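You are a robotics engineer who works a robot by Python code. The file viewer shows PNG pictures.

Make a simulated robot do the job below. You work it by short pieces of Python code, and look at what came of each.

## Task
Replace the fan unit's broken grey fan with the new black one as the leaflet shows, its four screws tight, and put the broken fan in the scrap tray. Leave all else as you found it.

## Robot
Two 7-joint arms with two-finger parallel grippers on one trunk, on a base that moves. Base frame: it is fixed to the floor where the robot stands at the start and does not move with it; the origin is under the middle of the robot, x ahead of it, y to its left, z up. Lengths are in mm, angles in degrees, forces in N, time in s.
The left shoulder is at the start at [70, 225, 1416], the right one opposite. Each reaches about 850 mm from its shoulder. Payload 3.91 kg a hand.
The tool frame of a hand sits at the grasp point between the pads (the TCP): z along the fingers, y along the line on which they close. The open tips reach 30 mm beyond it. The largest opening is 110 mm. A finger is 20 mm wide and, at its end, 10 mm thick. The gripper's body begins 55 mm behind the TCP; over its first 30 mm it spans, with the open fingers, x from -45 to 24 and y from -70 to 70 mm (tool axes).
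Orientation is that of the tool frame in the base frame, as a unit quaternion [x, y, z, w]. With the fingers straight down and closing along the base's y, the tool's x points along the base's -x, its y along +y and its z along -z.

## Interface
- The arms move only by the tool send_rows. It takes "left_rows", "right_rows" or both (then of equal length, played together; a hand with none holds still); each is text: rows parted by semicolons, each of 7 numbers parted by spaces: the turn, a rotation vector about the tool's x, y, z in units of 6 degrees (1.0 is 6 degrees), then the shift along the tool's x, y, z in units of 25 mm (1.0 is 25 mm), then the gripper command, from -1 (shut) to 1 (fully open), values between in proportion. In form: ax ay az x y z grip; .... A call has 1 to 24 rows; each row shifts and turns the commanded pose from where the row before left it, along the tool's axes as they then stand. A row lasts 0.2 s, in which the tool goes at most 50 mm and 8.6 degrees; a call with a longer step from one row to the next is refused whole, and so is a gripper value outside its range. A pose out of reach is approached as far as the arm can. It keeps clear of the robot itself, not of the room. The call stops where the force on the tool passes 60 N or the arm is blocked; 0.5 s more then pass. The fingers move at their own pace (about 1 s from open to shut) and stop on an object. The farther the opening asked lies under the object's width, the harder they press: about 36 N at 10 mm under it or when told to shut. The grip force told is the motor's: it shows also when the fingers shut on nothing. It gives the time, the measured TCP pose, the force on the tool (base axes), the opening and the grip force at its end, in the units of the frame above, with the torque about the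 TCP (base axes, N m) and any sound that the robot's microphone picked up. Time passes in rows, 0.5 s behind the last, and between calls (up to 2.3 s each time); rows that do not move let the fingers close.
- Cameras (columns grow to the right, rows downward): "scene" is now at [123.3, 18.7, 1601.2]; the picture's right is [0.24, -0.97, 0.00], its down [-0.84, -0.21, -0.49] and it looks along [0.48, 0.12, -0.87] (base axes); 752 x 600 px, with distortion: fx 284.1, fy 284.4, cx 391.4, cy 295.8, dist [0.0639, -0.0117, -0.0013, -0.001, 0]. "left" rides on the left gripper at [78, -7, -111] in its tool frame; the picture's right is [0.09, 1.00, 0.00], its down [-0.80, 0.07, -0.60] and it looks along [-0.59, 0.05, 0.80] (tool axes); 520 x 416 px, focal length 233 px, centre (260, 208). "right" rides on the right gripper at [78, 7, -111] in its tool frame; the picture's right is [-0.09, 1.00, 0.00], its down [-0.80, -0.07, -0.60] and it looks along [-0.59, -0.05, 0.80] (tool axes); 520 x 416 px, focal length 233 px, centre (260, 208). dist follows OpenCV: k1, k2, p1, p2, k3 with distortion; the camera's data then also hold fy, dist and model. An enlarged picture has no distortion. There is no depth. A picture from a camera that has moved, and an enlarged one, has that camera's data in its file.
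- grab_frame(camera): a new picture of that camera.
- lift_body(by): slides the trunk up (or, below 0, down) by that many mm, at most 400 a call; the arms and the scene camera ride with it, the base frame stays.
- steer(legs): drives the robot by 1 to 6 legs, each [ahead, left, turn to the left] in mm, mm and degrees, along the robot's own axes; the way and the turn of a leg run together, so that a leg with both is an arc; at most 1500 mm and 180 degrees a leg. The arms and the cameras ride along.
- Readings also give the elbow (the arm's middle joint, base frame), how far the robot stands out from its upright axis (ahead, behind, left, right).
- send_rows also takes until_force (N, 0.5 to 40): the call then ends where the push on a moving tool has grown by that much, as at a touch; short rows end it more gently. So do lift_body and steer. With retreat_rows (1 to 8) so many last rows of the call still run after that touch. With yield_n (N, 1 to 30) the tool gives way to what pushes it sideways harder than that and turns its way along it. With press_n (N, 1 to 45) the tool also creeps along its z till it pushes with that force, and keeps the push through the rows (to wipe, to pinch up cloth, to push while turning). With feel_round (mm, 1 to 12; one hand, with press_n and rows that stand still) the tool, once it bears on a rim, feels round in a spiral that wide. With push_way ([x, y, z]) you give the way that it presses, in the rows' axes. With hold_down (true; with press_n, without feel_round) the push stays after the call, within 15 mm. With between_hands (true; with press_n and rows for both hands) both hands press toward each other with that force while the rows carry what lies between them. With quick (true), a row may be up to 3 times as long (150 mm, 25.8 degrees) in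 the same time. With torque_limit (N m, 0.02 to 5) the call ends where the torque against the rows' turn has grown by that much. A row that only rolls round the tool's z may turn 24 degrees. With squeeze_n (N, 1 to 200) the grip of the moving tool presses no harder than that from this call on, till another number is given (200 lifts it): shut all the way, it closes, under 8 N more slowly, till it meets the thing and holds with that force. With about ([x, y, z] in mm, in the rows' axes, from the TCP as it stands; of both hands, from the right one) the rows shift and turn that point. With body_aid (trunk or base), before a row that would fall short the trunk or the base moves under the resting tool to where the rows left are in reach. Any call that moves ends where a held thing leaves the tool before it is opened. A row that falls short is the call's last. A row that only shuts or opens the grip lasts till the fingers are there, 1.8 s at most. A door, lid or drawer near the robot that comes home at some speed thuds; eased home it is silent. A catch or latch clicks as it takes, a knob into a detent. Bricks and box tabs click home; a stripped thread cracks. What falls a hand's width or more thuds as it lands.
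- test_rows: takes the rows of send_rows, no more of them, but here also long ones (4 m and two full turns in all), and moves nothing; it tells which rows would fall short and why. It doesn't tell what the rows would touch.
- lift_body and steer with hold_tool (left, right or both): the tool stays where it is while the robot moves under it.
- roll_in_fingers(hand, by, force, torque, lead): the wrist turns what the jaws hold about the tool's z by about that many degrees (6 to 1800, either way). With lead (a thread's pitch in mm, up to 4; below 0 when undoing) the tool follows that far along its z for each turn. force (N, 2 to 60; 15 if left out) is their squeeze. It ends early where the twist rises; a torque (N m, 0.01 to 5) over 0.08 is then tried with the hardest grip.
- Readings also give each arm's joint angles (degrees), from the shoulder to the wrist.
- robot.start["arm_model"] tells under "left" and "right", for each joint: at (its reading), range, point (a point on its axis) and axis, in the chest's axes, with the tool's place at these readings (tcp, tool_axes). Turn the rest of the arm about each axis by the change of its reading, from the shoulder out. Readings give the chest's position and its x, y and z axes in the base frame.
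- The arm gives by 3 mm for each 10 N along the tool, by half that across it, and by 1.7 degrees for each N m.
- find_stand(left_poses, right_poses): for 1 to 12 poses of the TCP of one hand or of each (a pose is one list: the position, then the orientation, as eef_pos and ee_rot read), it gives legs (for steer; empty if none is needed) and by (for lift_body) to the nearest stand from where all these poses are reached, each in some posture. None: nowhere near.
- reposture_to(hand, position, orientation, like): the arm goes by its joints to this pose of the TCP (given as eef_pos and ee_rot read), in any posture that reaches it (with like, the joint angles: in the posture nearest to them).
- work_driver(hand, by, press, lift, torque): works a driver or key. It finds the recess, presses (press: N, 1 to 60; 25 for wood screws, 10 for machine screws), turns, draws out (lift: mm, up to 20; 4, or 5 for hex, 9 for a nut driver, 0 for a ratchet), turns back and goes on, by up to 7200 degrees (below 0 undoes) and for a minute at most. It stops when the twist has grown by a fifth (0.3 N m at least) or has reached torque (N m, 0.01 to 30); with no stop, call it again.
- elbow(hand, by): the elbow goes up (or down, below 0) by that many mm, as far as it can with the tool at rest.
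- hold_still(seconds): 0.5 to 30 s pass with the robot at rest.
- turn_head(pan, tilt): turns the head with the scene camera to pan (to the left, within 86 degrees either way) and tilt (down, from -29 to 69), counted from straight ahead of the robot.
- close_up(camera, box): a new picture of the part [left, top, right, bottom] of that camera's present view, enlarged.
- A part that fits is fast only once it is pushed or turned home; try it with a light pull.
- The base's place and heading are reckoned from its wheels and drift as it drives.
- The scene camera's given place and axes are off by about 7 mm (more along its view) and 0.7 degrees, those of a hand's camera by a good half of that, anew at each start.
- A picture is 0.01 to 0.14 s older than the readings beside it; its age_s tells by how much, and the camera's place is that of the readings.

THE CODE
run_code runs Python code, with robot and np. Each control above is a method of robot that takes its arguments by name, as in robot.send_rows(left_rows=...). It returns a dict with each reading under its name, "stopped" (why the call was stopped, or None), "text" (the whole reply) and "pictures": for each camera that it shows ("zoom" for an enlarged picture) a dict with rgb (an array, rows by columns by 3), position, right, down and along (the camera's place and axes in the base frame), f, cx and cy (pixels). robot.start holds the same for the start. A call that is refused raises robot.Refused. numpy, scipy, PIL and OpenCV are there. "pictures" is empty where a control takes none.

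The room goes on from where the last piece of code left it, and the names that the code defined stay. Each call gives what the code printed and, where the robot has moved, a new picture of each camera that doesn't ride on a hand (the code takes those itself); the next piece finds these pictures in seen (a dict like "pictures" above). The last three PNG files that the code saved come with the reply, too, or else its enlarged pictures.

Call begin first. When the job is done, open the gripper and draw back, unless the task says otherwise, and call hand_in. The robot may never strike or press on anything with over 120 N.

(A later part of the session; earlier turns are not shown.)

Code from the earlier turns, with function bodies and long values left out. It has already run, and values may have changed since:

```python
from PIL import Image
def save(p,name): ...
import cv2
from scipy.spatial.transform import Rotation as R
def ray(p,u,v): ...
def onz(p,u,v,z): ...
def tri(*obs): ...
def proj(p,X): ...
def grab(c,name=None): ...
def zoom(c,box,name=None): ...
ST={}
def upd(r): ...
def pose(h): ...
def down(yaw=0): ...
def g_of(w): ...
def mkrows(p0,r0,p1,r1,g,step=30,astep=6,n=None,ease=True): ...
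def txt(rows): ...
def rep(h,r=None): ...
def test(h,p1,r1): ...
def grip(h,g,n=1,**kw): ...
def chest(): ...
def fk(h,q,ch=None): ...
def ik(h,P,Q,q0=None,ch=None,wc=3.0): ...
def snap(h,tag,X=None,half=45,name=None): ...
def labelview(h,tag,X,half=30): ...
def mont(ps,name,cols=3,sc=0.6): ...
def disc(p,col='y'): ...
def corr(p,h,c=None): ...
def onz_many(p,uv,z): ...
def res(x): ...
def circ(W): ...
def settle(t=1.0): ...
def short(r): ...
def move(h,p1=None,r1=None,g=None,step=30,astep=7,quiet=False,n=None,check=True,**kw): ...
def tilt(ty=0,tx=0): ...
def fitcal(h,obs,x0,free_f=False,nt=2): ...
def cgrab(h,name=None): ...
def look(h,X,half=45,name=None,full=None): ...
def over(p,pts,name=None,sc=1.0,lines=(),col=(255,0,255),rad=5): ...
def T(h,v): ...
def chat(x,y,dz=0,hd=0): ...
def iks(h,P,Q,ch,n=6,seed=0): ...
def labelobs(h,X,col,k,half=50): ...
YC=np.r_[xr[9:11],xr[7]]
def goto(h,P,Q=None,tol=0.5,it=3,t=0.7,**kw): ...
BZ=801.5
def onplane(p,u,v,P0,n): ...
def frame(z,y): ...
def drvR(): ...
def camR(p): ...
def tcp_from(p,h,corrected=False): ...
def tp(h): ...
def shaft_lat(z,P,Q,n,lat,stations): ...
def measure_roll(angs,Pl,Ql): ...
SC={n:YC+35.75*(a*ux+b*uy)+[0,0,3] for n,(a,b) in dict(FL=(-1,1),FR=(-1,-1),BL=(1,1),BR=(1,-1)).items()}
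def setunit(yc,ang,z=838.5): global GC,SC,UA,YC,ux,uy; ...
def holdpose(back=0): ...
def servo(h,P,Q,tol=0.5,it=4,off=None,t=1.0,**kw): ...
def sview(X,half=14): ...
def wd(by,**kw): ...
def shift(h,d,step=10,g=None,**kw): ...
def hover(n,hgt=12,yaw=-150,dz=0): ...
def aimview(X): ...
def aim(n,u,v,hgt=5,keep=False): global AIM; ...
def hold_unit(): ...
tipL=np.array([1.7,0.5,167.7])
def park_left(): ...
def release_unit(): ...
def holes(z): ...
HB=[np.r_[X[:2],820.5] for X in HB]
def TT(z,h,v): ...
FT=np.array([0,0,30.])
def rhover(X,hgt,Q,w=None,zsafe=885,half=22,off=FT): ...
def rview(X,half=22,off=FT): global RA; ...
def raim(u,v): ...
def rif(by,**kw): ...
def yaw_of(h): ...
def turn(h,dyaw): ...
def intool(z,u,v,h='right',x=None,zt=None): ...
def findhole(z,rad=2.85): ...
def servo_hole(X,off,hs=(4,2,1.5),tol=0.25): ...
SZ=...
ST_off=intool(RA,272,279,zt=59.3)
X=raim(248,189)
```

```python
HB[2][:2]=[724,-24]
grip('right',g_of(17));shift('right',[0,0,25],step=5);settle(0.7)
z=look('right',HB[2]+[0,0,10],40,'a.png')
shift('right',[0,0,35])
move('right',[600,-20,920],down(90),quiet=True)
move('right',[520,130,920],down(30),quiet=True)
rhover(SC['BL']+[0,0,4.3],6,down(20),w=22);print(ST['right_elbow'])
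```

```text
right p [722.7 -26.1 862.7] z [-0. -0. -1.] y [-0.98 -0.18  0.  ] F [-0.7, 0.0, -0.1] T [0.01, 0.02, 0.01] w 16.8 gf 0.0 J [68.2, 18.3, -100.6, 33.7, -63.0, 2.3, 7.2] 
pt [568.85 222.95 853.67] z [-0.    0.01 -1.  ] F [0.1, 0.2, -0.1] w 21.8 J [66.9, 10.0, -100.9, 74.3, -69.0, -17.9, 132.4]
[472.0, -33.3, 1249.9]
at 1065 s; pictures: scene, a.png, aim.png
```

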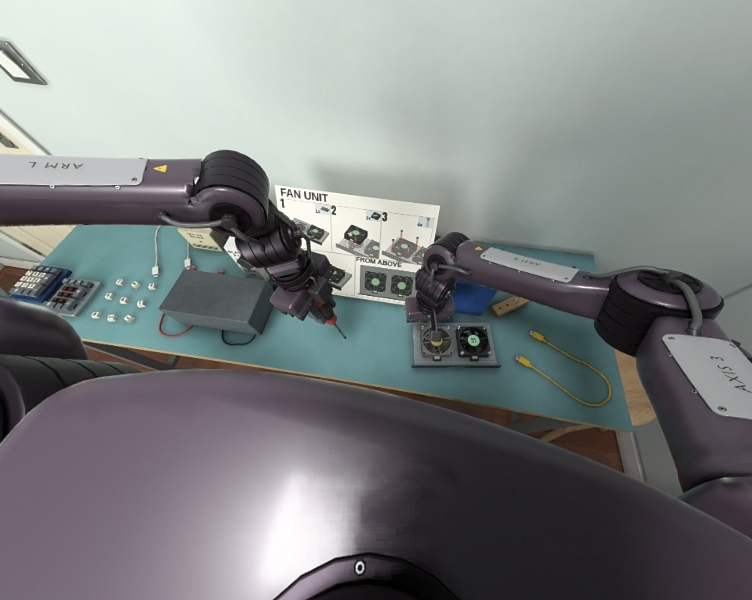

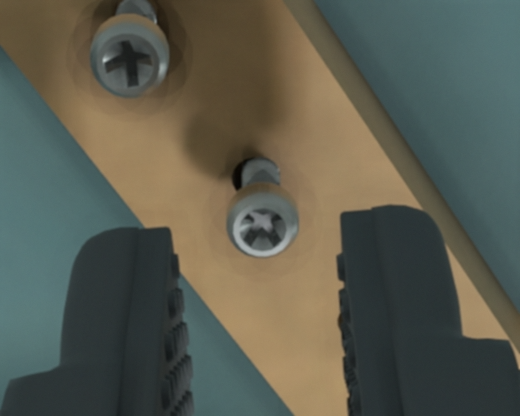

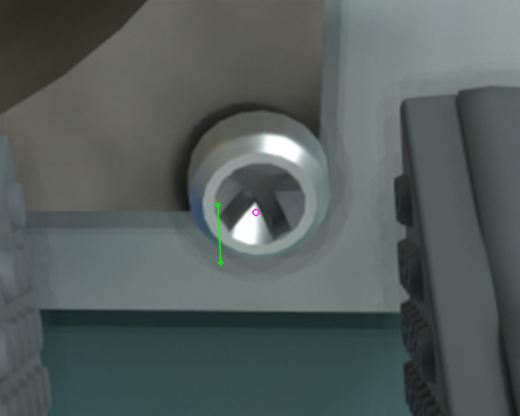

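```python
X=raim(258,200);SC['BL'][:2]=X[:2]
r=shift('right',[0,0,841.8-RA['tip'][2]],step=1.5,until_force=3);settle(1);rview(X);a1=np.array(Image.open('aim.png'))
grip('right',-1,squeeze_n=20);settle(0.8);rep('right')
r=shift('right',[0,0,8],step=1,until_force=3);settle(0.7);rep('right')
z=look('right',T('right',FT),40);mont([a1,z],'aim.png',cols=2,sc=1)
```

```text
seen [567.87 225.29 846.1 ] delta [-0.98  2.34 -7.57]
pt [565.73 223.79 841.12] z [-0.   -0.01 -1.  ] F [0.1, 0.5, 0.7] w 21.8 J [66.5, 8.7, -103.0, 72.7, -67.3, -17.6, 132.5]
right p [565.1 223.6 871.9] z [ 0.01 -0.   -1.  ] y [-0.35  0.94 -0.01] F [0.6, 1.4, 1.8] T [0.01, 0.01, -0.02] w 8.0 gf 25.3 J [66.5, 9.1, -102.9, 73.1, -67.0, -17.9, 132.4] 
right p [565.1 223.6 871.9] z [ 0. -0. -1.] y [-0.35  0.94 -0.  ] F [0.9, 1.4, 0.6] T [0.0, -0.05, 0.03] w 8.0 gf 24.7 J [66.5, 9.1, -102.9, 73.1, -67.0, -17.9, 132.4] 
right p [566.4 223.5 880. ] z [ 0.01 -0.   -1.  ] y [-0.35  0.94 -0.01] F [0.2, 0.1, 0.9] T [0.0, -0.01, 0.01] w 8.0 gf 24.9 J [67.2, 9.4, -102.2, 74.3, -68.3, -17.8, 133.2]
at 1075 s; pictures: scene, aim.png
```

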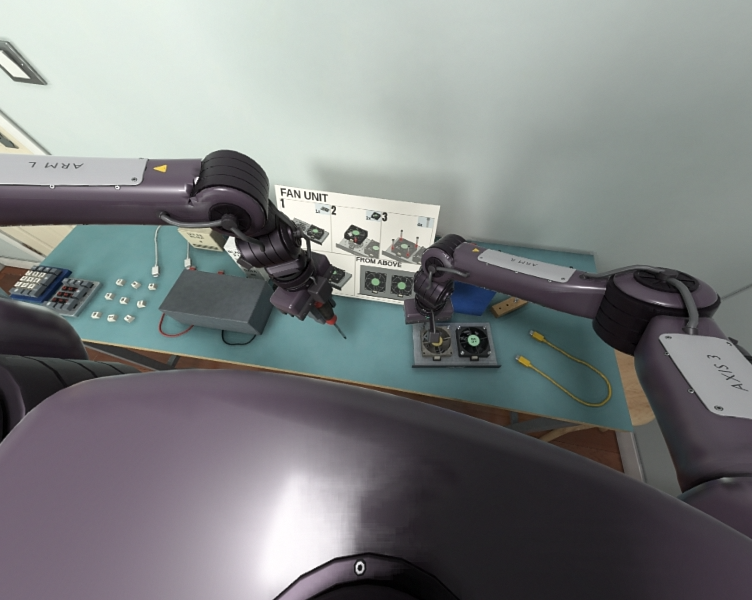

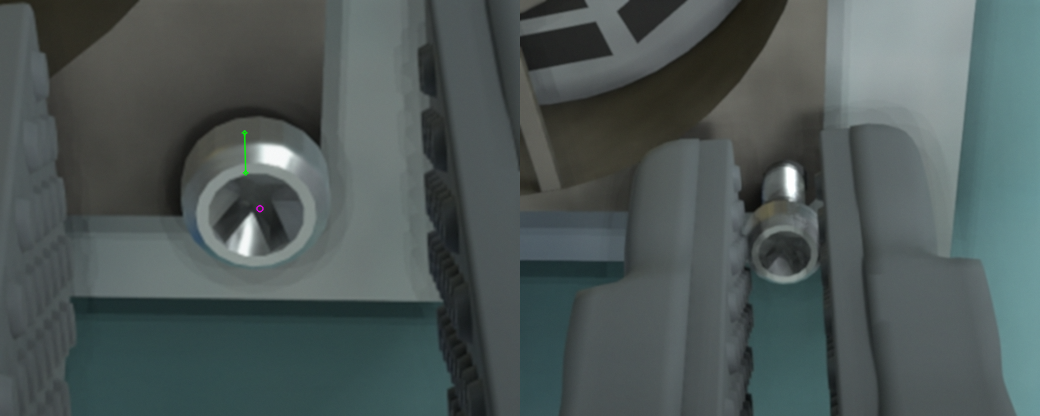

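```python
r=shift('right',[0,0,36],step=2.5,until_force=4);settle(0.7);rep('right')
SZ=look('right',T('right',[0,0,42]),40,'a.png')
move('right',[530,130,925],down(40),quiet=True)
move('right',[560,20,925],down(90),quiet=True)
move('right',[620,-45,925],down(100),quiet=True)
ST_off=np.array([-2.4,0,59.6])
HB[1]=HB[2]+[-16.7,20.1,0];HB[0]=HB[1]+[-16.7,20.1,0]
move('right',[700,-30,925],down(100),quiet=True)
rhover(HB[1],8,down(100),zsafe=855,off=ST_off);
```

```text
right p [566.9 226.2 915.1] z [ 0.01 -0.   -1.  ] y [-0.34  0.94 -0.01] F [0.4, 0.8, -0.7] T [0.01, 0.01, 0.0] w 8.0 gf 24.8 J [69.8, 10.9, -99.3, 79.0, -73.0, -17.4, 136.5] 
pt [707.91  -3.34 828.33] z [-0. -0. -1.] F [0.7, 0.2, -0.6] w 8.0 J [78.5, 22.7, -117.7, 53.3, -57.4, 9.2, 25.7]
at 1089 s; pictures: scene, a.png, aim.png
```

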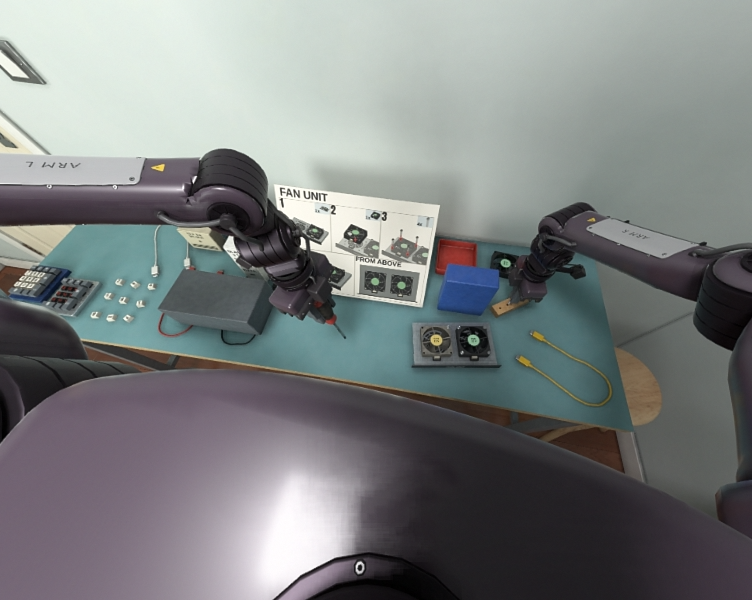

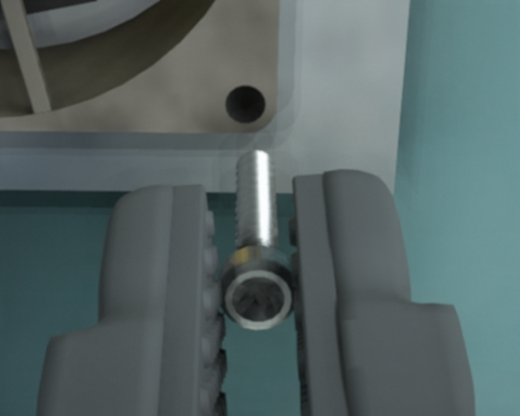

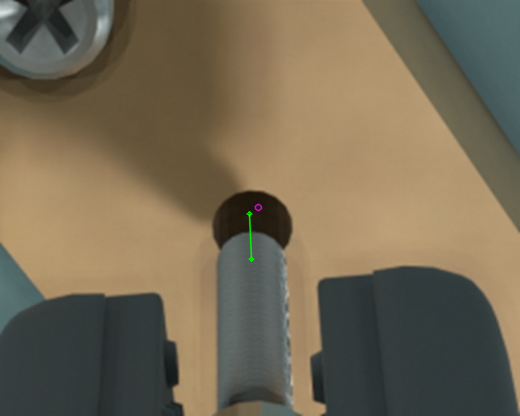

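```python
ST_off=intool(RA,252,263,zt=59.5);print(ST_off);rview(RA['X'],off=ST_off)
X=raim(252,227)
r=shift('right',[0,0,822.5-RA['tip'][2]],step=1.5,until_force=2);settle(1);rview(X,off=ST_off);
```

```text
[-2.63  0.01 59.5 ]
pt [707.86  -3.12 828.43] z [-0. -0. -1.] F [0.7, 0.2, -0.6] w 8.0 J [78.5, 22.7, -117.7, 53.3, -57.4, 9.2, 25.7]
seen [707.64  -2.33 820.5 ] delta [-0.22  0.79 -7.93]
pt [707.42  -5.22 822.38] z [-0. -0. -1.] F [-0.5, 0.6, 0.2] w 8.0 J [77.7, 22.3, -117.8, 52.3, -56.9, 9.4, 25.4]
at 1094 s; pictures: scene, aim.png
```

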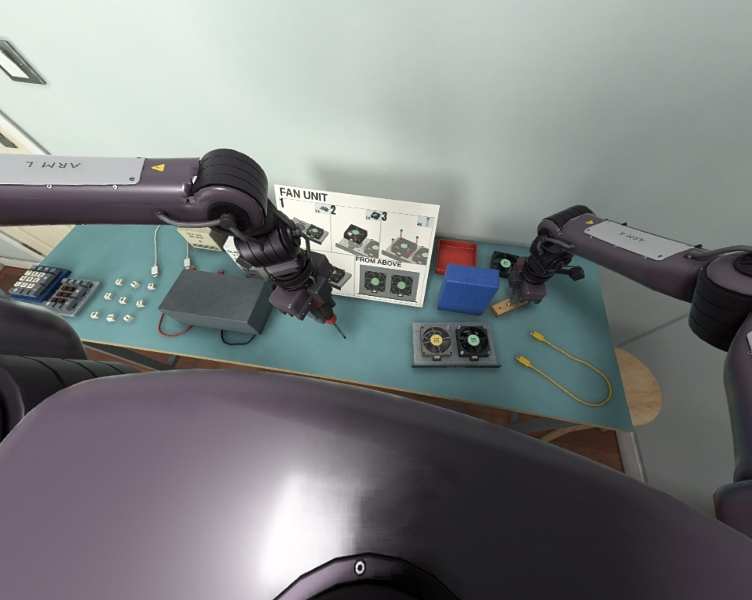

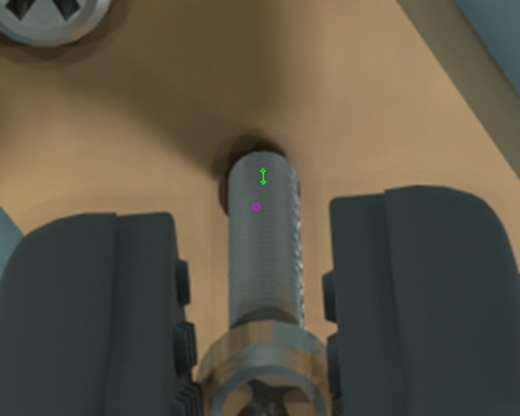

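```python
X=raim(259,188)
r=shift('right',[0,0,-23],step=1,until_force=3);settle(1);rview(X,off=ST_off);print(T('right',ST_off))
sv=sview(np.array([700,40,920.]),30);save(sv,'a.png')
```

```text
seen [707.58  -3.83 820.5 ] delta [ 0.16  1.39 -1.88]
STOP stopped in row 20 (right hand): the force on the tool changed by as much as was asked; the
pt [707.34  -3.01 804.49] z [-0. -0. -1.] F [0.2, 0.4, 0.7] w 8.0 J [75.2, 20.1, -118.2, 48.3, -55.4, 9.9, 24.6]
[706.75  -2.68 803.39]
at 1100 s; pictures: scene, aim.png, a.png
```

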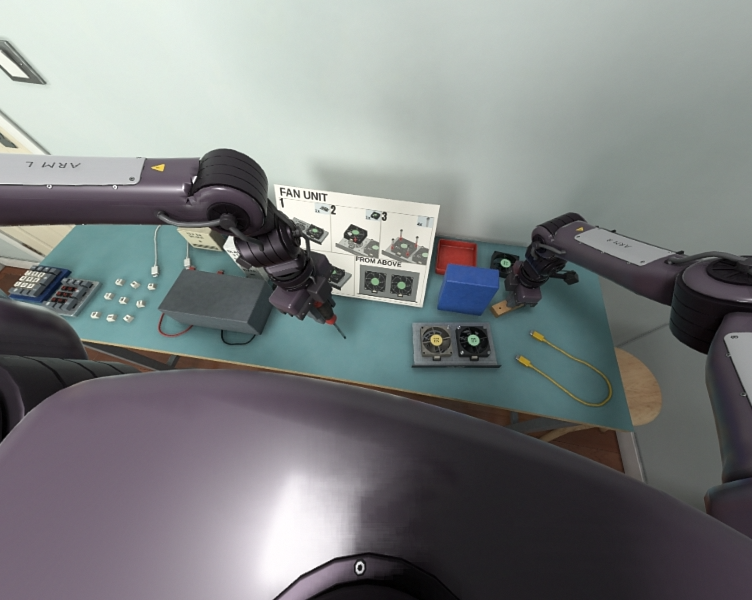

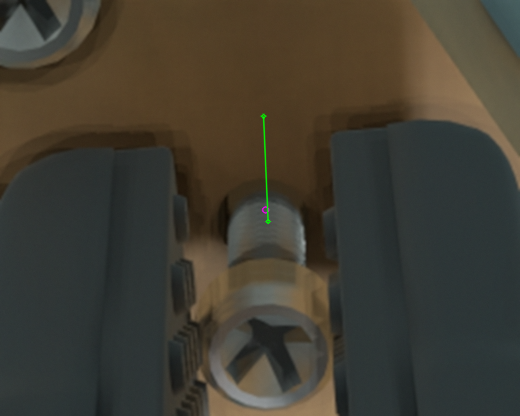

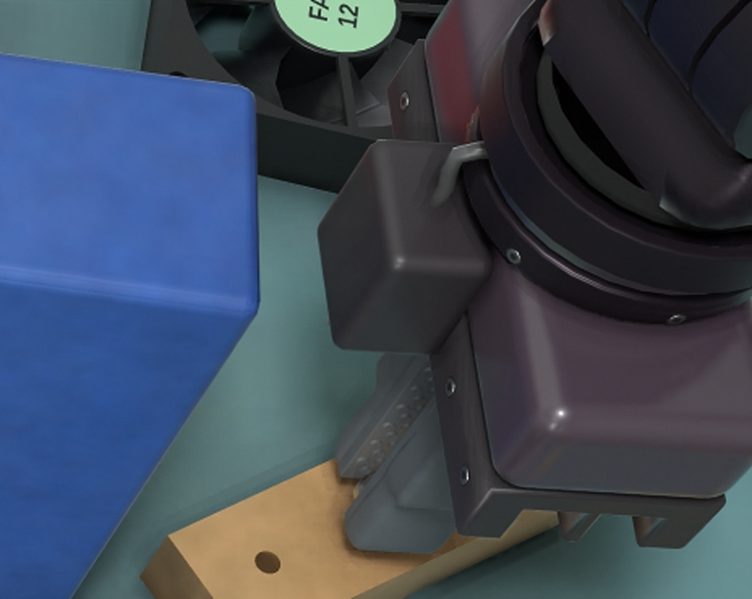

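```python
HB[1][:2]=[707.4,-3.4];HB[0]=HB[1]+[-16.6,20.1,0]
grip('right',g_of(17));shift('right',[0,0,25],step=5);shift('right',[0,-20,35])
def lean(yaw,a=12): return down(yaw)*R.from_euler('y',-a,degrees=True)
move('right',[600,-30,920],down(90),quiet=True)
move('right',[520,110,920],lean(30),quiet=True)
rhover(SC['BR']+[-0.5,0,4.3],6,lean(14),w=22);
```

```text
right p [707.5  -4.5 865.1] z [-0. -0. -1.] y [-0.98 -0.17  0.  ] F [0.0, -0.4, -1.0] T [-0.05, 0.01, 0.0] w 17.0 gf 0.1 J [75.2, 19.9, -118.2, 47.9, -55.5, 10.1, 24.5] 
pt [582.67 155.84 850.25] z [ 0.2   0.05 -0.98] F [-0.9, -0.1, 1.1] w 22.1 J [64.4, 27.8, -100.6, 91.1, -57.2, -31.4, 131.6]
at 1113 s; pictures: scene, aim.png
```

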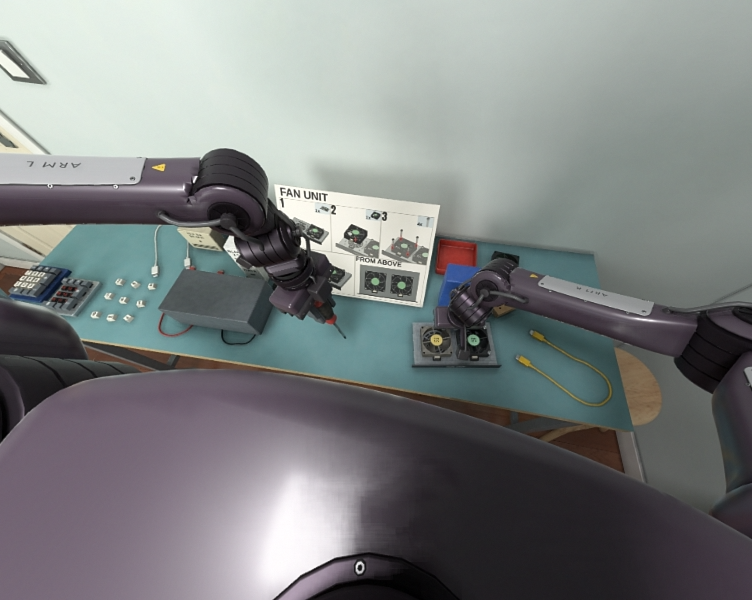

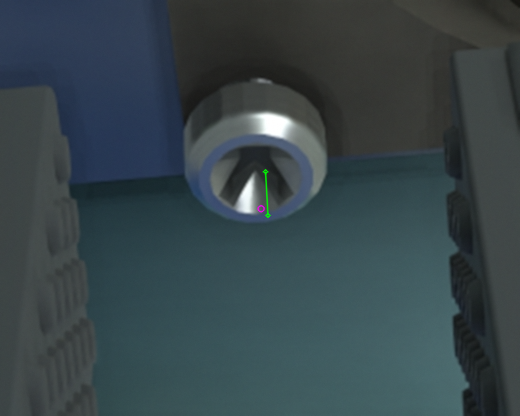

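```python
X=raim(256,180);SC['BR'][:2]=X[:2]
r=shift('right',[0,0,842.2-RA['tip'][2]],step=1.5,until_force=3,g=g_of(19));settle(1);rview(X);a1=np.array(Image.open('aim.png'))
grip('right',-1,squeeze_n=20);settle(0.8);rep('right')
r=shift('right',[0,0,8],step=1,until_force=3);settle(0.7);rep('right')
z=look('right',T('right',FT),40);mont([a1,z],'aim.png',cols=2,sc=1)
```

```text
seen [583.4  155.35 846.1 ] delta [ 0.74 -0.49 -4.15]
pt [584.32 155.39 844.52] z [ 0.2   0.05 -0.98] F [-0.8, 0.5, -0.1] w 19.1 J [63.7, 27.3, -100.9, 89.7, -56.1, -31.4, 130.5]
right p [578.  154.7 872.2] z [ 0.2   0.05 -0.98] y [-0.24  0.97 -0.  ] F [-0.1, -1.3, 1.3] T [-0.03, -0.01, 0.02] w 7.9 gf 28.6 J [63.6, 27.2, -100.9, 89.7, -56.2, -31.7, 130.6] 
right p [578.  154.7 872.2] z [ 0.2   0.05 -0.98] y [-0.24  0.97 -0.  ] F [0.0, -1.6, 1.8] T [-0.03, -0.05, 0.01] w 7.8 gf 27.6 J [63.6, 27.2, -100.9, 89.7, -56.2, -31.7, 130.7] 
right p [577.5 155.  880.7] z [ 0.2   0.05 -0.98] y [-0.24  0.97 -0.  ] F [0.6, 0.3, -0.3] T [0.0, -0.04, 0.01] w 7.8 gf 27.7 J [64.1, 27.6, -100.2, 90.9, -57.6, -31.7, 131.6]
at 1122 s; pictures: scene, aim.png
```

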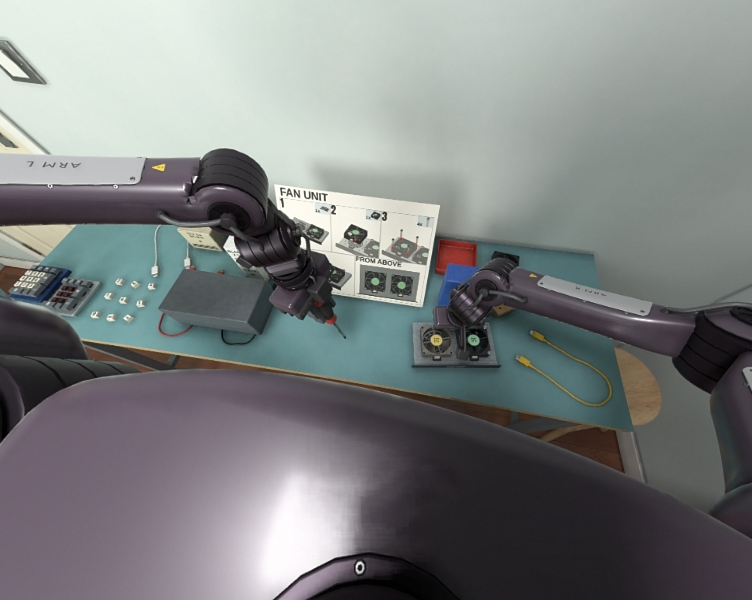

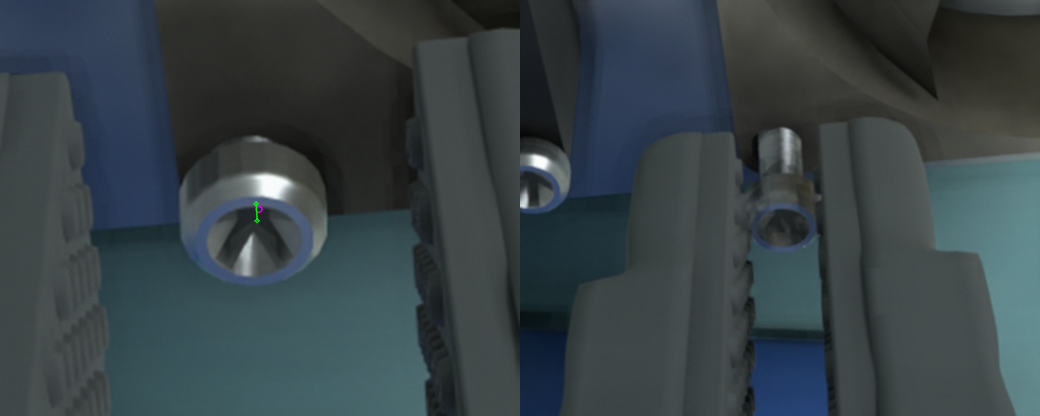

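```python
r=shift('right',[0,0,36],step=2.5,until_force=4);settle(0.7);rep('right')
SZ=look('right',T('right',[3,0,42]),40,'a.png')
ST_off=np.array([6.1,0,59.3])
move('right',[520,110,925],lean(40),quiet=True)
move('right',[560,0,925],lean(90),quiet=True)
move('right',[620,-45,925],lean(100),quiet=True)
move('right',[690,-25,925],lean(98),quiet=True)
rhover(HB[0],10,lean(98),zsafe=858,off=ST_off);
```

```text
right p [578.4 155.3 915.8] z [ 0.2   0.05 -0.98] y [-0.24  0.97 -0.  ] F [0.0, 0.6, -0.3] T [-0.02, -0.05, -0.01] w 7.8 gf 28.1 J [67.2, 29.0, -98.2, 95.6, -63.3, -30.9, 136.1] 
pt [689.45  17.49 832.21] z [-0.03  0.2  -0.98] F [-0.7, -0.8, -1.0] w 7.8 J [77.0, 30.1, -112.1, 59.9, -54.1, 14.4, 25.2]
at 1137 s; pictures: scene, a.png, aim.png
```

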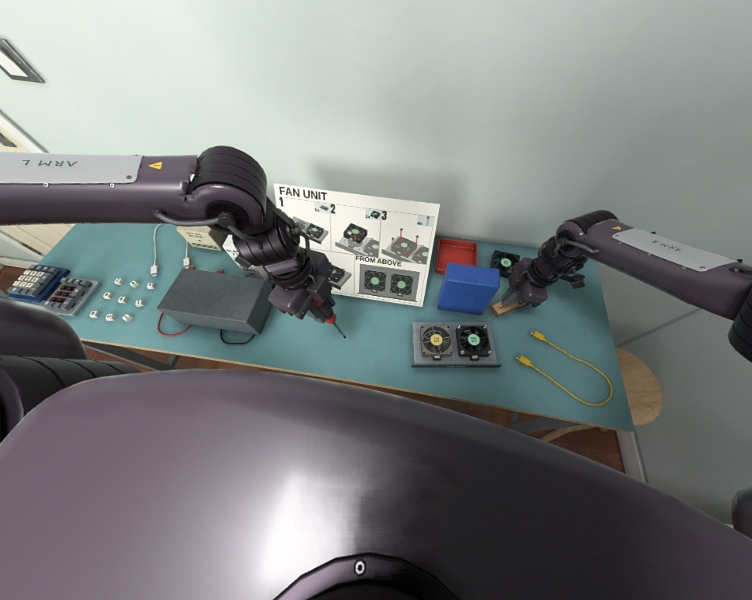

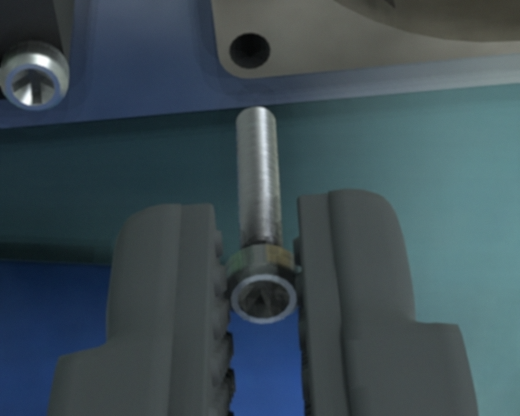

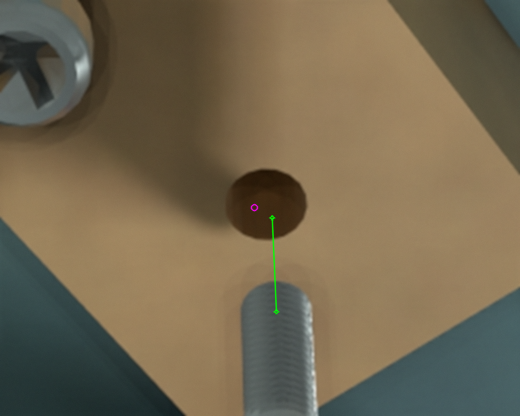

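```python
print(intool(SZ,263,298,x=-1),intool(RA,277,311,zt=59.3))
X=raim(266,204)
r=shift('right',[0,0,823-RA['tip'][2]],step=1.5,until_force=2);settle(1);rview(X,off=ST_off);
```

```text
[-1.   -0.28 27.85] [ 6.14  0.04 59.3 ]
seen [689.98  16.37 820.5 ] delta [  0.52  -1.12 -11.71]
pt [691.14  17.47 822.9 ] z [-0.03  0.2  -0.98] F [0.1, 0.2, 0.8] w 7.8 J [75.8, 29.3, -112.3, 58.1, -53.3, 14.6, 24.6]
at 1142 s; pictures: scene, aim.png
```

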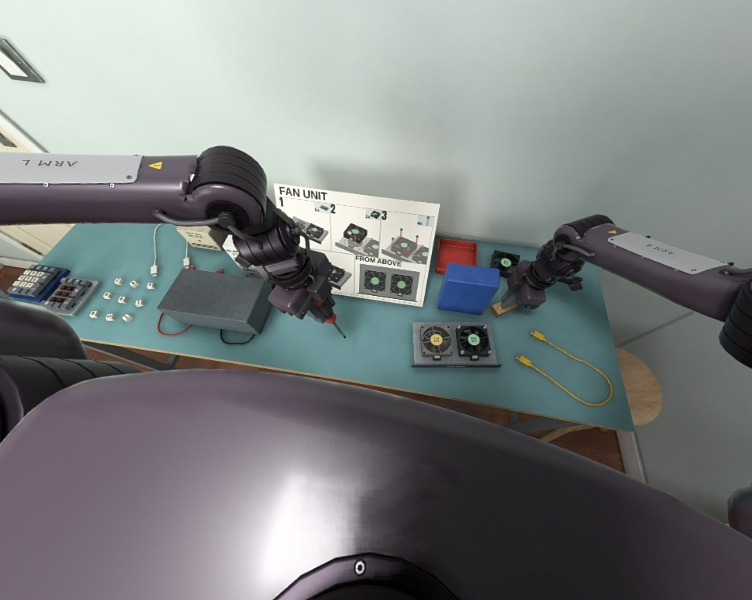

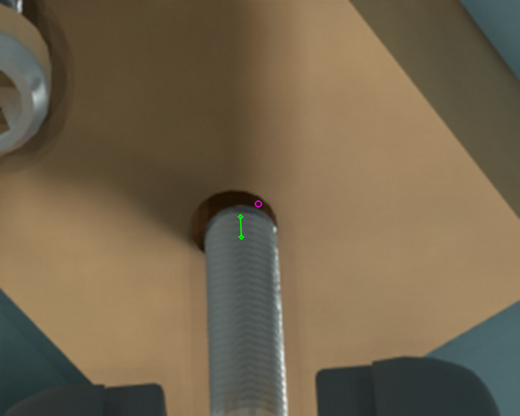

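```python
X=raim(235,224)
r=shift('right',[0,0,-23],step=1,until_force=3);settle(1);rview(X,off=ST_off);print(T('right',ST_off))
if T('right',ST_off)[2]<808:
    HB[0][:2]=X[:2]
    grip('right',g_of(17));shift('right',[0,0,22],step=5);shift('right',[0,-40,35]);settle(1)
    look('right',(HB[1]+HB[2])/2+[0,0,8],80,'a.png')
```

```text
seen [691.48  18.06 820.5 ] delta [ 0.34  0.59 -2.4 ]
STOP stopped in row 18 (right hand): the force on the tool changed by as much as was asked; the
pt [690.04  18.64 806.11] z [-0.03  0.2  -0.98] F [-0.5, -0.5, -0.1] w 7.8 J [73.8, 27.5, -112.5, 54.8, -51.9, 15.1, 23.7]
[689.32  17.99 805.41]
right p [690.5  12.4 864.8] z [-0.03  0.2  -0.98] y [-0.99 -0.14 -0.  ] F [-0.4, 0.3, 0.3] T [0.03, -0.01, -0.01] w 17.4 gf 0.0 J [73.8, 27.5, -112.5, 55.0, -52.0, 15.1, 23.8]
at 1153 s; pictures: scene, aim.png, a.png
```

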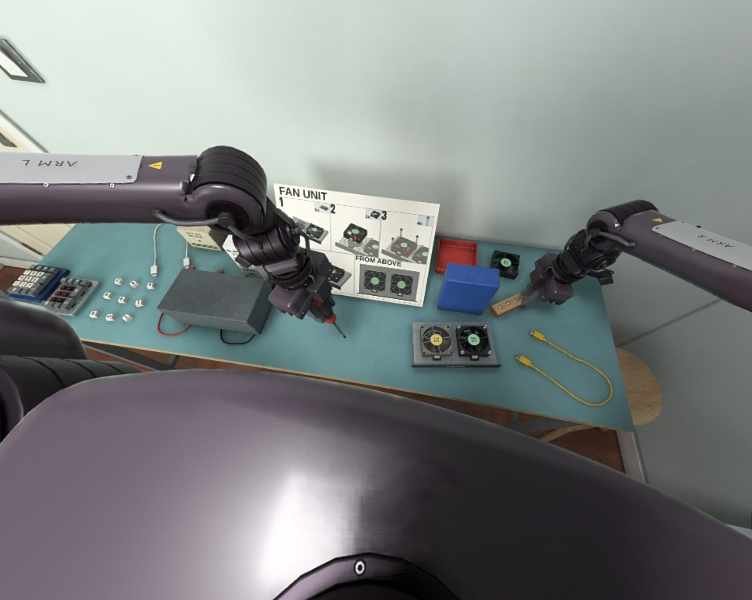

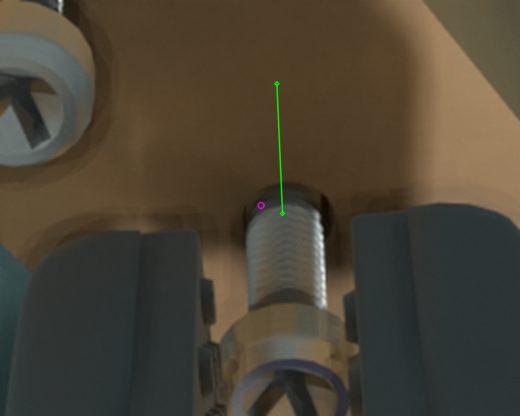

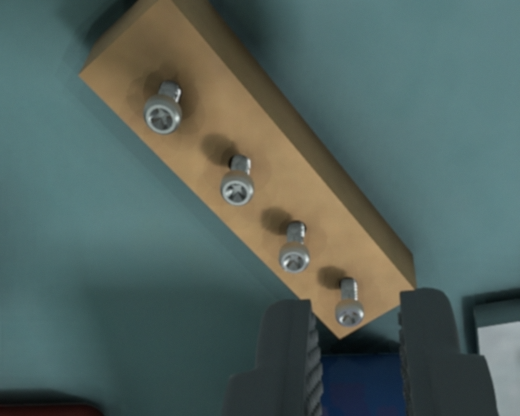

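```python
move('right',[720,-50,960],tilt(-15,10)*down(70),g=g_of(100),quiet=True)
Qv=tilt(-20,5)*down(45)
move('right',[790,-20,960],Qv);settle(1.2)
TR1=cgrab('right');Image.fromarray(cv2.resize(TR1['rgb'],None,fx=2,fy=2,interpolation=cv2.INTER_CUBIC)).save('a.png')
p=grab('scene');u,v=proj(p,[850,110,815]);TS=zoom('scene',[u-48,v-38,u+48,v+38],'b.png')
```

```text
right p [790.3 -18.3 959.5] z [ 0.34  0.09 -0.94] y [-0.69  0.7  -0.18] F [0.0, -0.1, -0.3] T [-0.02, 0.01, 0.01] w 99.7 gf 0.0 J [75.9, 34.4, -96.6, 60.2, -51.2, -6.8, 67.9]
at 1157 s; pictures: scene, a.png, b.png
```

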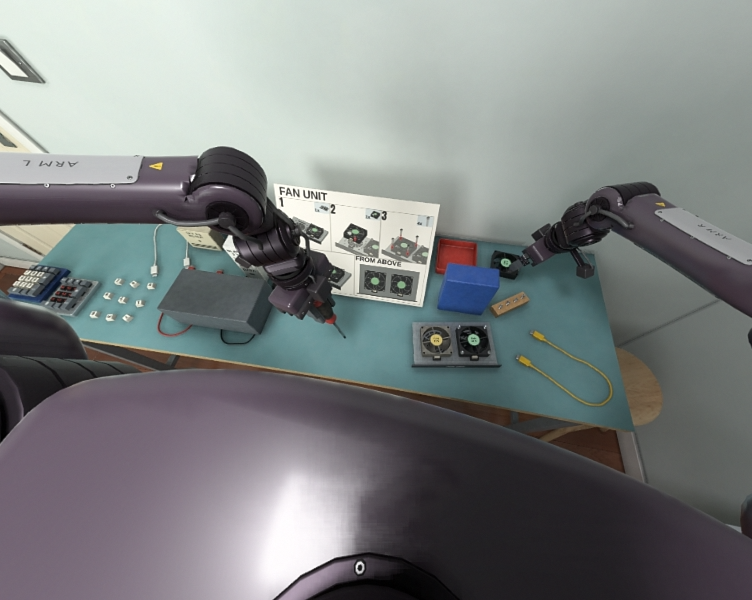

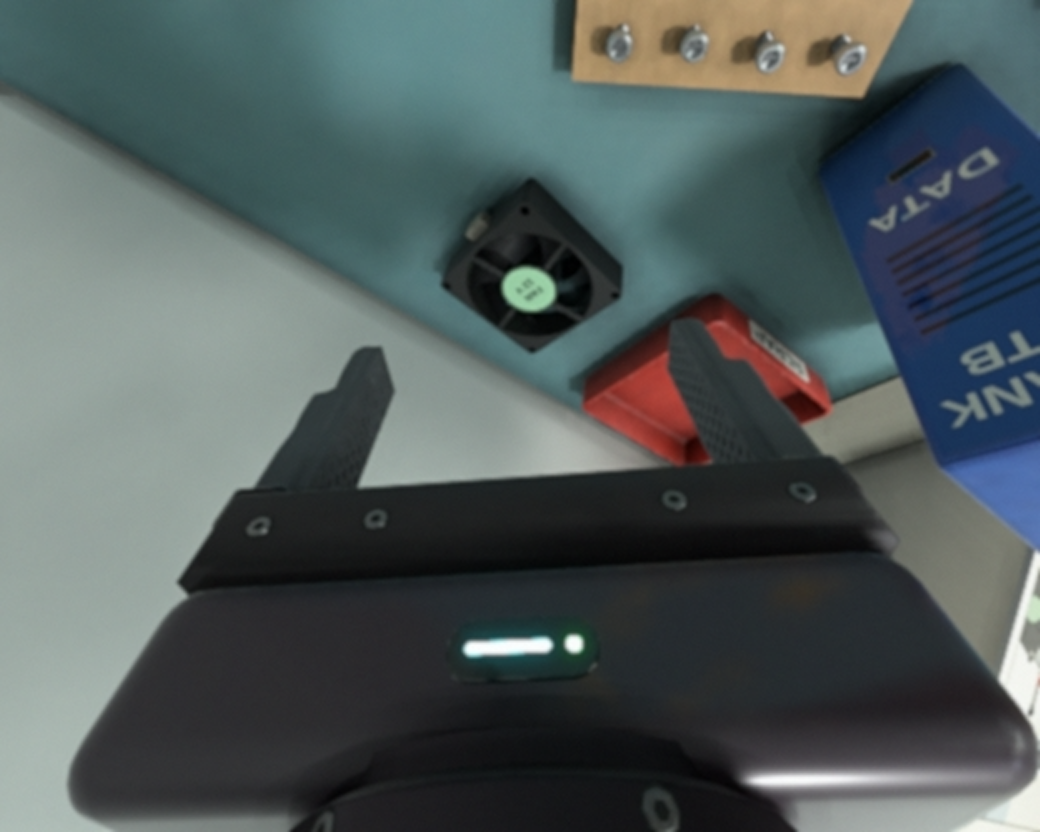

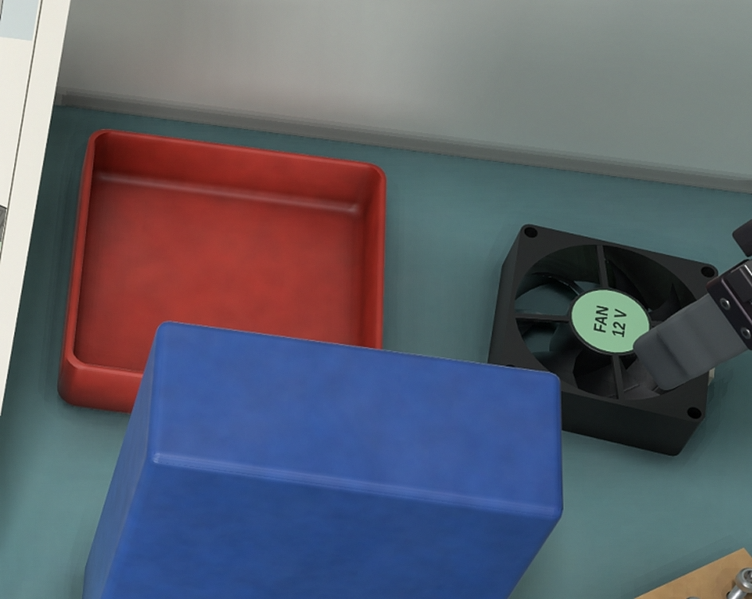

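```python
print('tray FR bottom',onz(TR1,719/2,296/2,BZ),'BR bottom',onz(TR1,586/2,378/2,BZ))
for zz in(825,830,835):
    print(zz,'BRtop',onz(TR1,585/2,408/2,zz),'FLtop',onz(TR1,832/2,408/2,zz),'| scene',[onz(TS,u,v,zz) for u,v in((93,128),(388,164),(62,363))])
print('scene FL bottom',onz(TS,58,403,BZ))
NF=onz(TR1,529/2,289/2,826.5);print('new fan',NF,onz(TS,610,322,826.5))
print('wall',onz(TR1,5,47,BZ),onz(TR1,290,206,BZ),onz(TS,65,105,BZ))
print('blue top',[onz(TR1,946/2,470/2,zz) for zz in(955,960,965)],onz(TR1,822/2,165/2,BZ))
for bx,by,dz in((230,230,-50),(260,230,-50),(260,260,-100),(290,260,-50)):
    ch=chat(bx,by,dz);print('stand',bx,by,dz)
    for P,yaw in(([855,160,850],5),([855,160,1030],5),([855,160,850],95),([853,7,842],88),([542,183,853],14)):
        q,e=iks('right',P,down(yaw),ch,4);print('  ',P,yaw,q.round(0),round(e,1),fk('right',q,ch)[2][3].round(0))
```

```text
tray FR bottom [788.14 103.33 801.5 ] BR bottom [903.13 105.68 801.5 ]
825 BRtop [908.1  112.05 825.  ] FLtop [777.98 217.73 825.  ] | scene [array([904.12, 236.67, 825.  ]), array([913.3 , 115.28, 825.  ]), array([783.18, 230.38, 825.  ])]
830 BRtop [903.29 107.58 830.  ] FLtop [776.13 210.86 830.  ] | scene [array([899.67, 236.73, 830.  ]), array([908.78, 116.18, 830.  ]), array([779.56, 230.48, 830.  ])]
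835 BRtop [898.48 103.11 835.  ] FLtop [774.29 203.98 835.  ] | scene [array([895.21, 236.79, 835.  ]), array([904.27, 117.07, 835.  ]), array([775.94, 230.58, 835.  ])]
scene FL bottom [780.6  228.38 801.5 ]
new fan [852.25   7.62 826.5 ] [851.79  23.23 826.5 ]
wall [ 976.75 -262.14  801.5 ] [938.   134.44 801.5 ] [935.04 250.17 801.5 ]
blue top [array([718.6,  88.7, 955. ]), array([717.38,  79.05, 960.  ]), array([716.16,  69.41, 965.  ])] [713.25  67.73 801.5 ]
stand 230 230 -50
   [855, 160, 850] 5 [ 54. -13.  -9.   9.  -1. -65.  11.] 2.3 [ 547.   73. 1212.]
   [855, 160, 1030] 5 [  43.  -11.  -16.   57.   16. -102.   -2.] 0.0 [ 514.   64. 1165.]
   [855, 160, 850] 95 [ 54. -13.  -9.   9.  -1. -65. -79.] 2.3 [ 547.   73. 1212.]
   [853, 7, 842] 88 [ 45.   3.  -6.  27. -19. -70. -68.] 0.0 [ 523.  -12. 1166.]
   [542, 183, 853] 14 [-11.   9. -40. 103.  19. -89.   7.] 0.0 [ 256.  -29. 1070.]
stand 260 230 -50
   [855, 160, 850] 5 [ 44.  -5. -20.  30. -32. -70.  44.] 0.0 [ 550.   40. 1165.]
   [855, 160, 1030] 5 [  38.   -8.  -21.   67.   24. -107.   -6.] 0.0 [ 525.   54. 1144.]
   [855, 160, 850] 95 [ 44.  -5. -20.  29. -32. -70. -46.] 0.0 [ 550.   40. 1166.]
   [853, 7, 842] 88 [ 40.   9. -12.  36. -44. -69. -42.] 0.0 [ 533.  -37. 1150.]
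   [542, 183, 853] 14 [-14.  12. -44. 106.  23. -88.   8.] 0.0 [ 272.  -46. 1075.]
stand 260 260 -100
   [855, 160, 850] 5 [ 42.  -1. -14.  41. -52. -79.  58.] 0.0 [ 545.   46. 1108.]
   [855, 160, 1030] 5 [  40.   -5.  -19.   74.   20. -114.   -6.] 0.0 [ 533.   67. 1098.]
   [855, 160, 850] 95 [ 43.  -1. -15.  41. -52. -79. -32.] 0.0 [ 546.   46. 1108.]
   [853, 7, 842] 88 [ 36.   8.   1.  48. -50. -82. -44.] 0.0 [ 519.  -10. 1088.]
   [542, 183, 853] 14 [-14.  18. -43. 117.  29. -96.   3.] 0.0 [ 271.  -44. 1031.]
stand 290 260 -50
   [855, 160, 850] 5 [ 38.   1. -21.  43. -50. -72.  60.] 0.0 [ 556.   35. 1140.]
   [855, 160, 1030] 5 [  31.   -4.  -21.   79.   22. -111.   -6.] 0.0 [ 529.   60. 1119.]
   [855, 160, 850] 95 [ 38.   1. -22.  42. -50. -72. -29.] 0.0 [ 557.   35. 1140.]
   [853, 7, 842] 88 [ 31.  11.  -5.  49. -49. -74. -42.] 0.0 [ 527.  -22. 1123.]
   [542, 183, 853] 14 [-20.  16. -43. 112.  31. -86.   0.] 0.0 [ 272.  -38. 1087.]
at 1157 s; pictures: none, as the robot has not moved
```

```python
move('right',[700,-60,980],tilt(-10,5)*down(50),quiet=True)
move('right',[560,-60,980],tilt(-10,5)*down(50))
move('left',[470,500,1120],tilt(0,-35)*down(-80))
move('left',[470,560,1190],tilt(0,-60)*down(-60))
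print(T('left',tipL),ST['left_elbow'],ST['stands out'])
r=upd(robot.steer(legs=[[150,20,0]]));print(ST['robot x, y, heading'],r['stopped']);rep('left');rep('right');print(T('left',tipL))
```

```text
right p [560.8 -62.  977.8] z [ 0.17  0.09 -0.98] y [-0.77  0.64 -0.08] F [-0.1, 0.0, 0.2] T [-0.01, 0.01, 0.01] w 99.7 gf 0.1 J [75.1, 69.9, -98.3, 111.4, -59.2, -14.8, 75.5] 
left p [ 468.2  500.7 1118.1] z [ 0.01 -0.57 -0.82] y [ 0.98  0.14 -0.1 ] F [0.4, 0.1, -0.9] T [0.03, 0.01, 0.0] w 29.1 gf 35.4 J [104.6, 97.4, -108.0, 127.1, -69.1, 26.0, 44.3] 
left p [ 471.5  559.  1191.6] z [-0.01 -0.86 -0.5 ] y [ 0.86  0.25 -0.44] F [-0.1, -0.6, -1.5] T [0.06, -0.02, -0.01] w 29.1 gf 36.3 J [102.2, 101.7, -100.7, 109.6, -78.5, 57.0, 45.7] 
[ 470.27  414.97 1105.69] [166.0, 750.3, 1351.7] [488.0, 265.0, 580.0, 569.0]
[286.2, 245.6, -0.4] None
left p [ 627.   579.2 1190.6] z [-0.01 -0.86 -0.5 ] y [ 0.86  0.25 -0.44] F [-0.5, -0.1, -0.5] T [0.06, -0.02, -0.02] w 29.1 gf 36.2 J [102.2, 101.6, -100.7, 109.5, -78.5, 57.0, 45.7] 
right p [716.8 -41.  978.3] z [ 0.17  0.1  -0.98] y [-0.77  0.63 -0.07] F [0.7, -0.6, 0.2] T [0.03, -0.02, -0.01] w 99.7 gf 0.1 J [75.4, 69.9, -98.1, 111.5, -59.6, -14.6, 75.7] 
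[ 625.66  435.2  1104.64]
at 1166 s; pictures: scene
```

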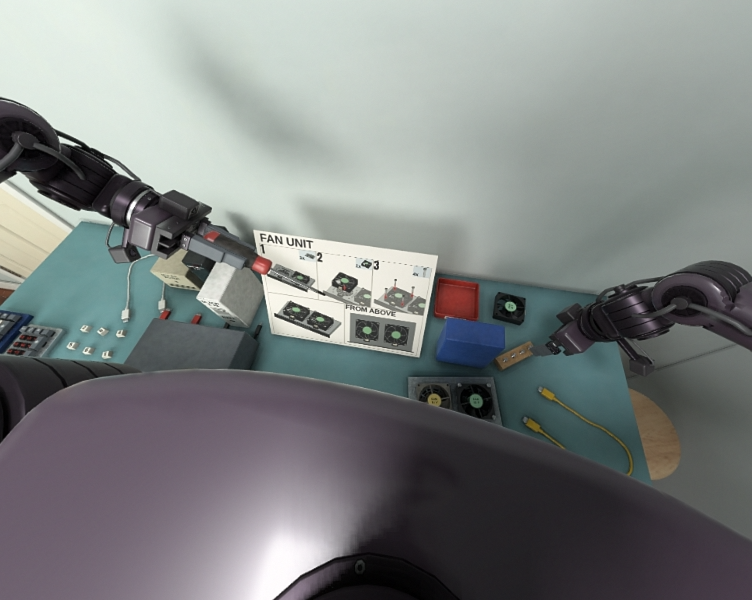

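```python
move('right',[830,-30,950],down(50))
move('right',[848,0,920],down(86));settle(1.2)
NF1=cgrab('right');NF1z=look('right',NF,75,'a.png',full=NF1)
move('right',[840,-10,950],down(10))
move('right',[840,160,940],down(3));settle(1.2);print(ST['right_elbow'])
TR2=cgrab('right');Image.fromarray(cv2.resize(TR2['rgb'],None,fx=2,fy=2,interpolation=cv2.INTER_CUBIC)).save('b.png')
```

```text
right p [829.4 -31.6 947.3] z [ 0.   -0.01 -1.  ] y [-0.77  0.64 -0.01] F [-0.3, 0.2, -0.2] T [0.03, -0.02, 0.02] w 99.7 gf 0.1 J [76.9, 40.7, -97.9, 71.1, -71.0, -4.5, 69.7] 
right p [850.8   0.3 922.6] z [-0.01  0.01 -1.  ] y [-1.    0.07  0.01] F [0.8, -0.3, 0.0] T [0.02, 0.01, 0.0] w 99.7 gf 0.1 J [78.7, 31.6, -106.4, 62.8, -65.6, 1.6, 36.4] 
right p [839.8 -10.1 948.4] z [-0. -0. -1.] y [-0.17  0.98 -0.  ] F [0.0, -0.3, 0.7] T [0.0, 0.03, -0.03] w 99.7 gf 0.1 J [73.0, 37.0, -90.0, 67.1, -75.3, -8.6, 108.8] 
right p [838.4 159.6 943.4] z [ 0. -0. -1.] y [-0.06  1.   -0.  ] F [-1.2, 0.0, 0.6] T [0.01, -0.03, -0.04] w 99.7 gf 0.0 J [71.3, 14.9, -88.5, 58.9, -77.2, -13.9, 128.4] 
[633.3, -35.8, 1272.5]
at 1176 s; pictures: scene, a.png, b.png
```

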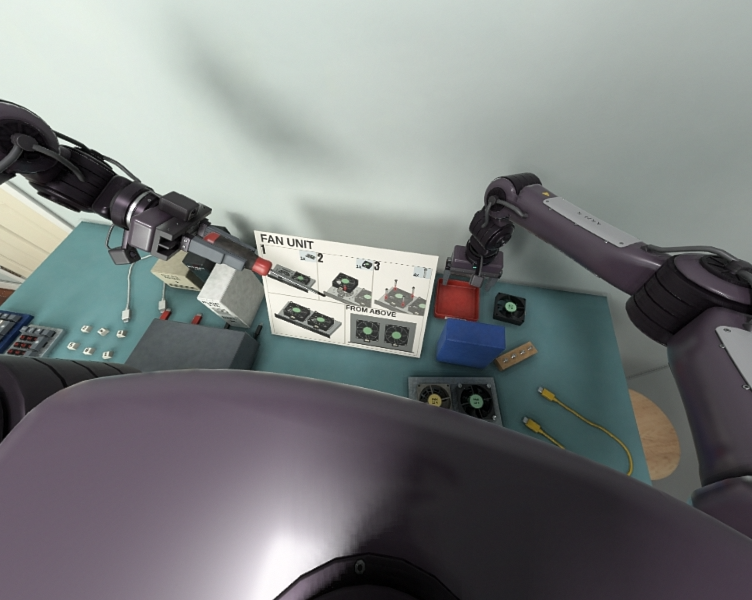

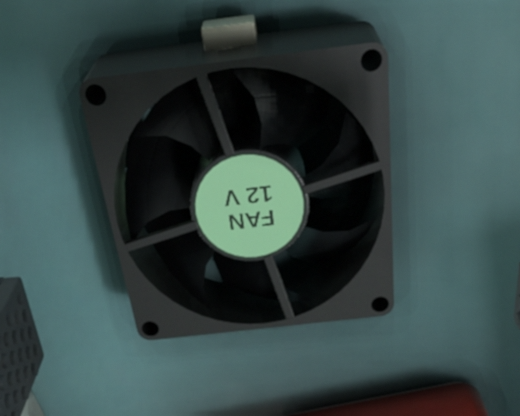

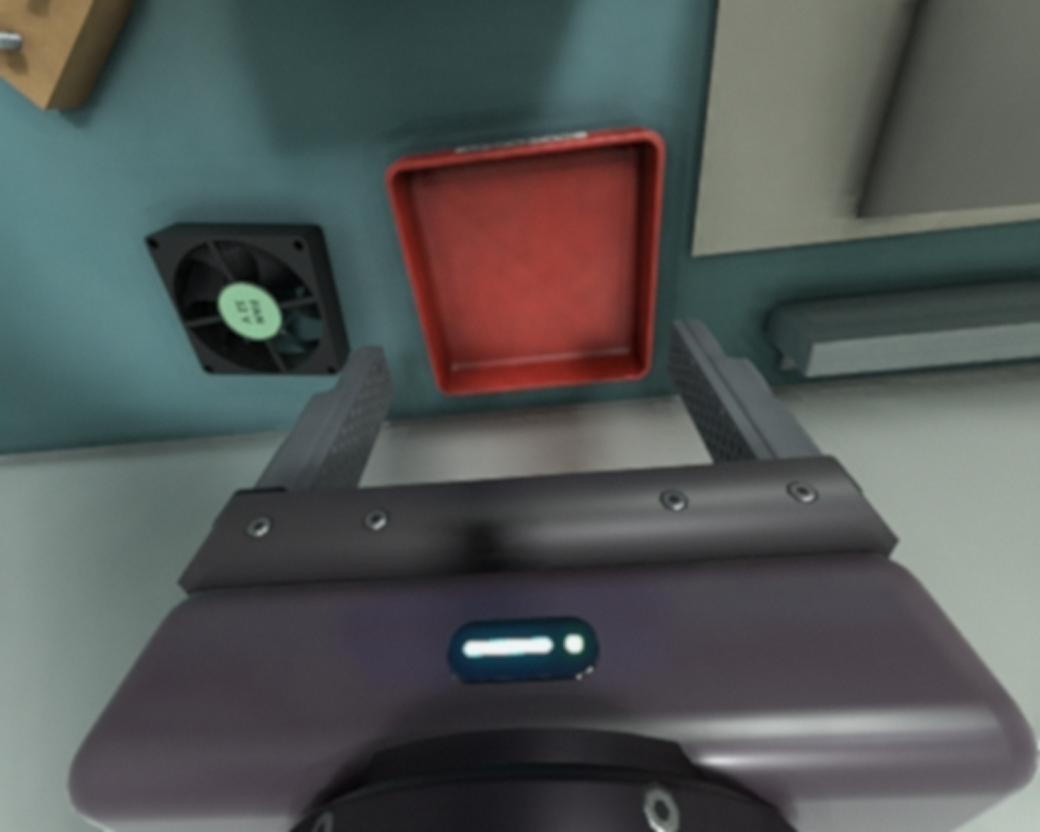

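```python
tc=np.array([onz(TR2,u/2,v/2,830) for u,v in((391,166),(663,133),(650,375),(444,396))]);print(tc,np.linalg.norm(tc-np.roll(tc,1,0),axis=1))
TRC=tc.mean(0);e=(tc[1]-tc[0])+(tc[2]-tc[3]);TRA=np.degrees(np.arctan2(-e[0],e[1]));print('tray',TRC,TRA)
def sqfit(pts):
    """pts in order FL,FR,BR,BL (front = plug side)"""
    pts=np.array(pts);c=pts.mean(0);a=(pts[3]-pts[0])+(pts[2]-pts[1]);b=(pts[0]-pts[1])+(pts[3]-pts[2])
    ang=np.degrees(np.arctan2(a[1]-b[0],a[0]+b[1]));return c,ang,np.linalg.norm(pts-np.roll(pts,1,0),axis=1)
NFC,NFA,sd=sqfit([onz(NF1z,u,v,826.5) for u,v in((371,60),(95,94),(150,328),(380,304))]);print('new fan',NFC,NFA,sd)
print(test('right',TRC*[1,1,0]+[0,0,846],down(TRA)))
move('right',[840,-30,960],down(10),quiet=True)
move('right',[600,-40,960],down(14),quiet=True)
move('right',[530,60,930],down(14),quiet=True)
move('right',[541,182,905],down(14),g=g_of(100));settle(1.2);print(ST['right_elbow'])
OF=look('right',YC,80,'a.png')
```

```text
[[786.66 100.52 830.  ]
 [777.58 218.88 830.  ]
 [898.09 229.57 830.  ]
 [908.83 108.75 830.  ]] [122.45 118.71 120.98 121.3 ]
tray [842.79 164.43 830.  ] 4.736846961877442
new fan [854.97   7.1  826.5 ] 87.61685034022334 [70.75 70.98 70.68 70.85]
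every row is in reach
right p [537.1 179.  907.6] z [ 0.  0. -1.] y [-0.24  0.97  0.  ] F [0.3, 0.2, 0.5] T [-0.02, -0.01, 0.03] w 99.7 gf 0.0 J [61.1, 27.5, -104.7, 117.2, -76.1, -35.7, 164.0] 
[592.3, -101.3, 1222.9]
at 1185 s; pictures: scene, a.png
```

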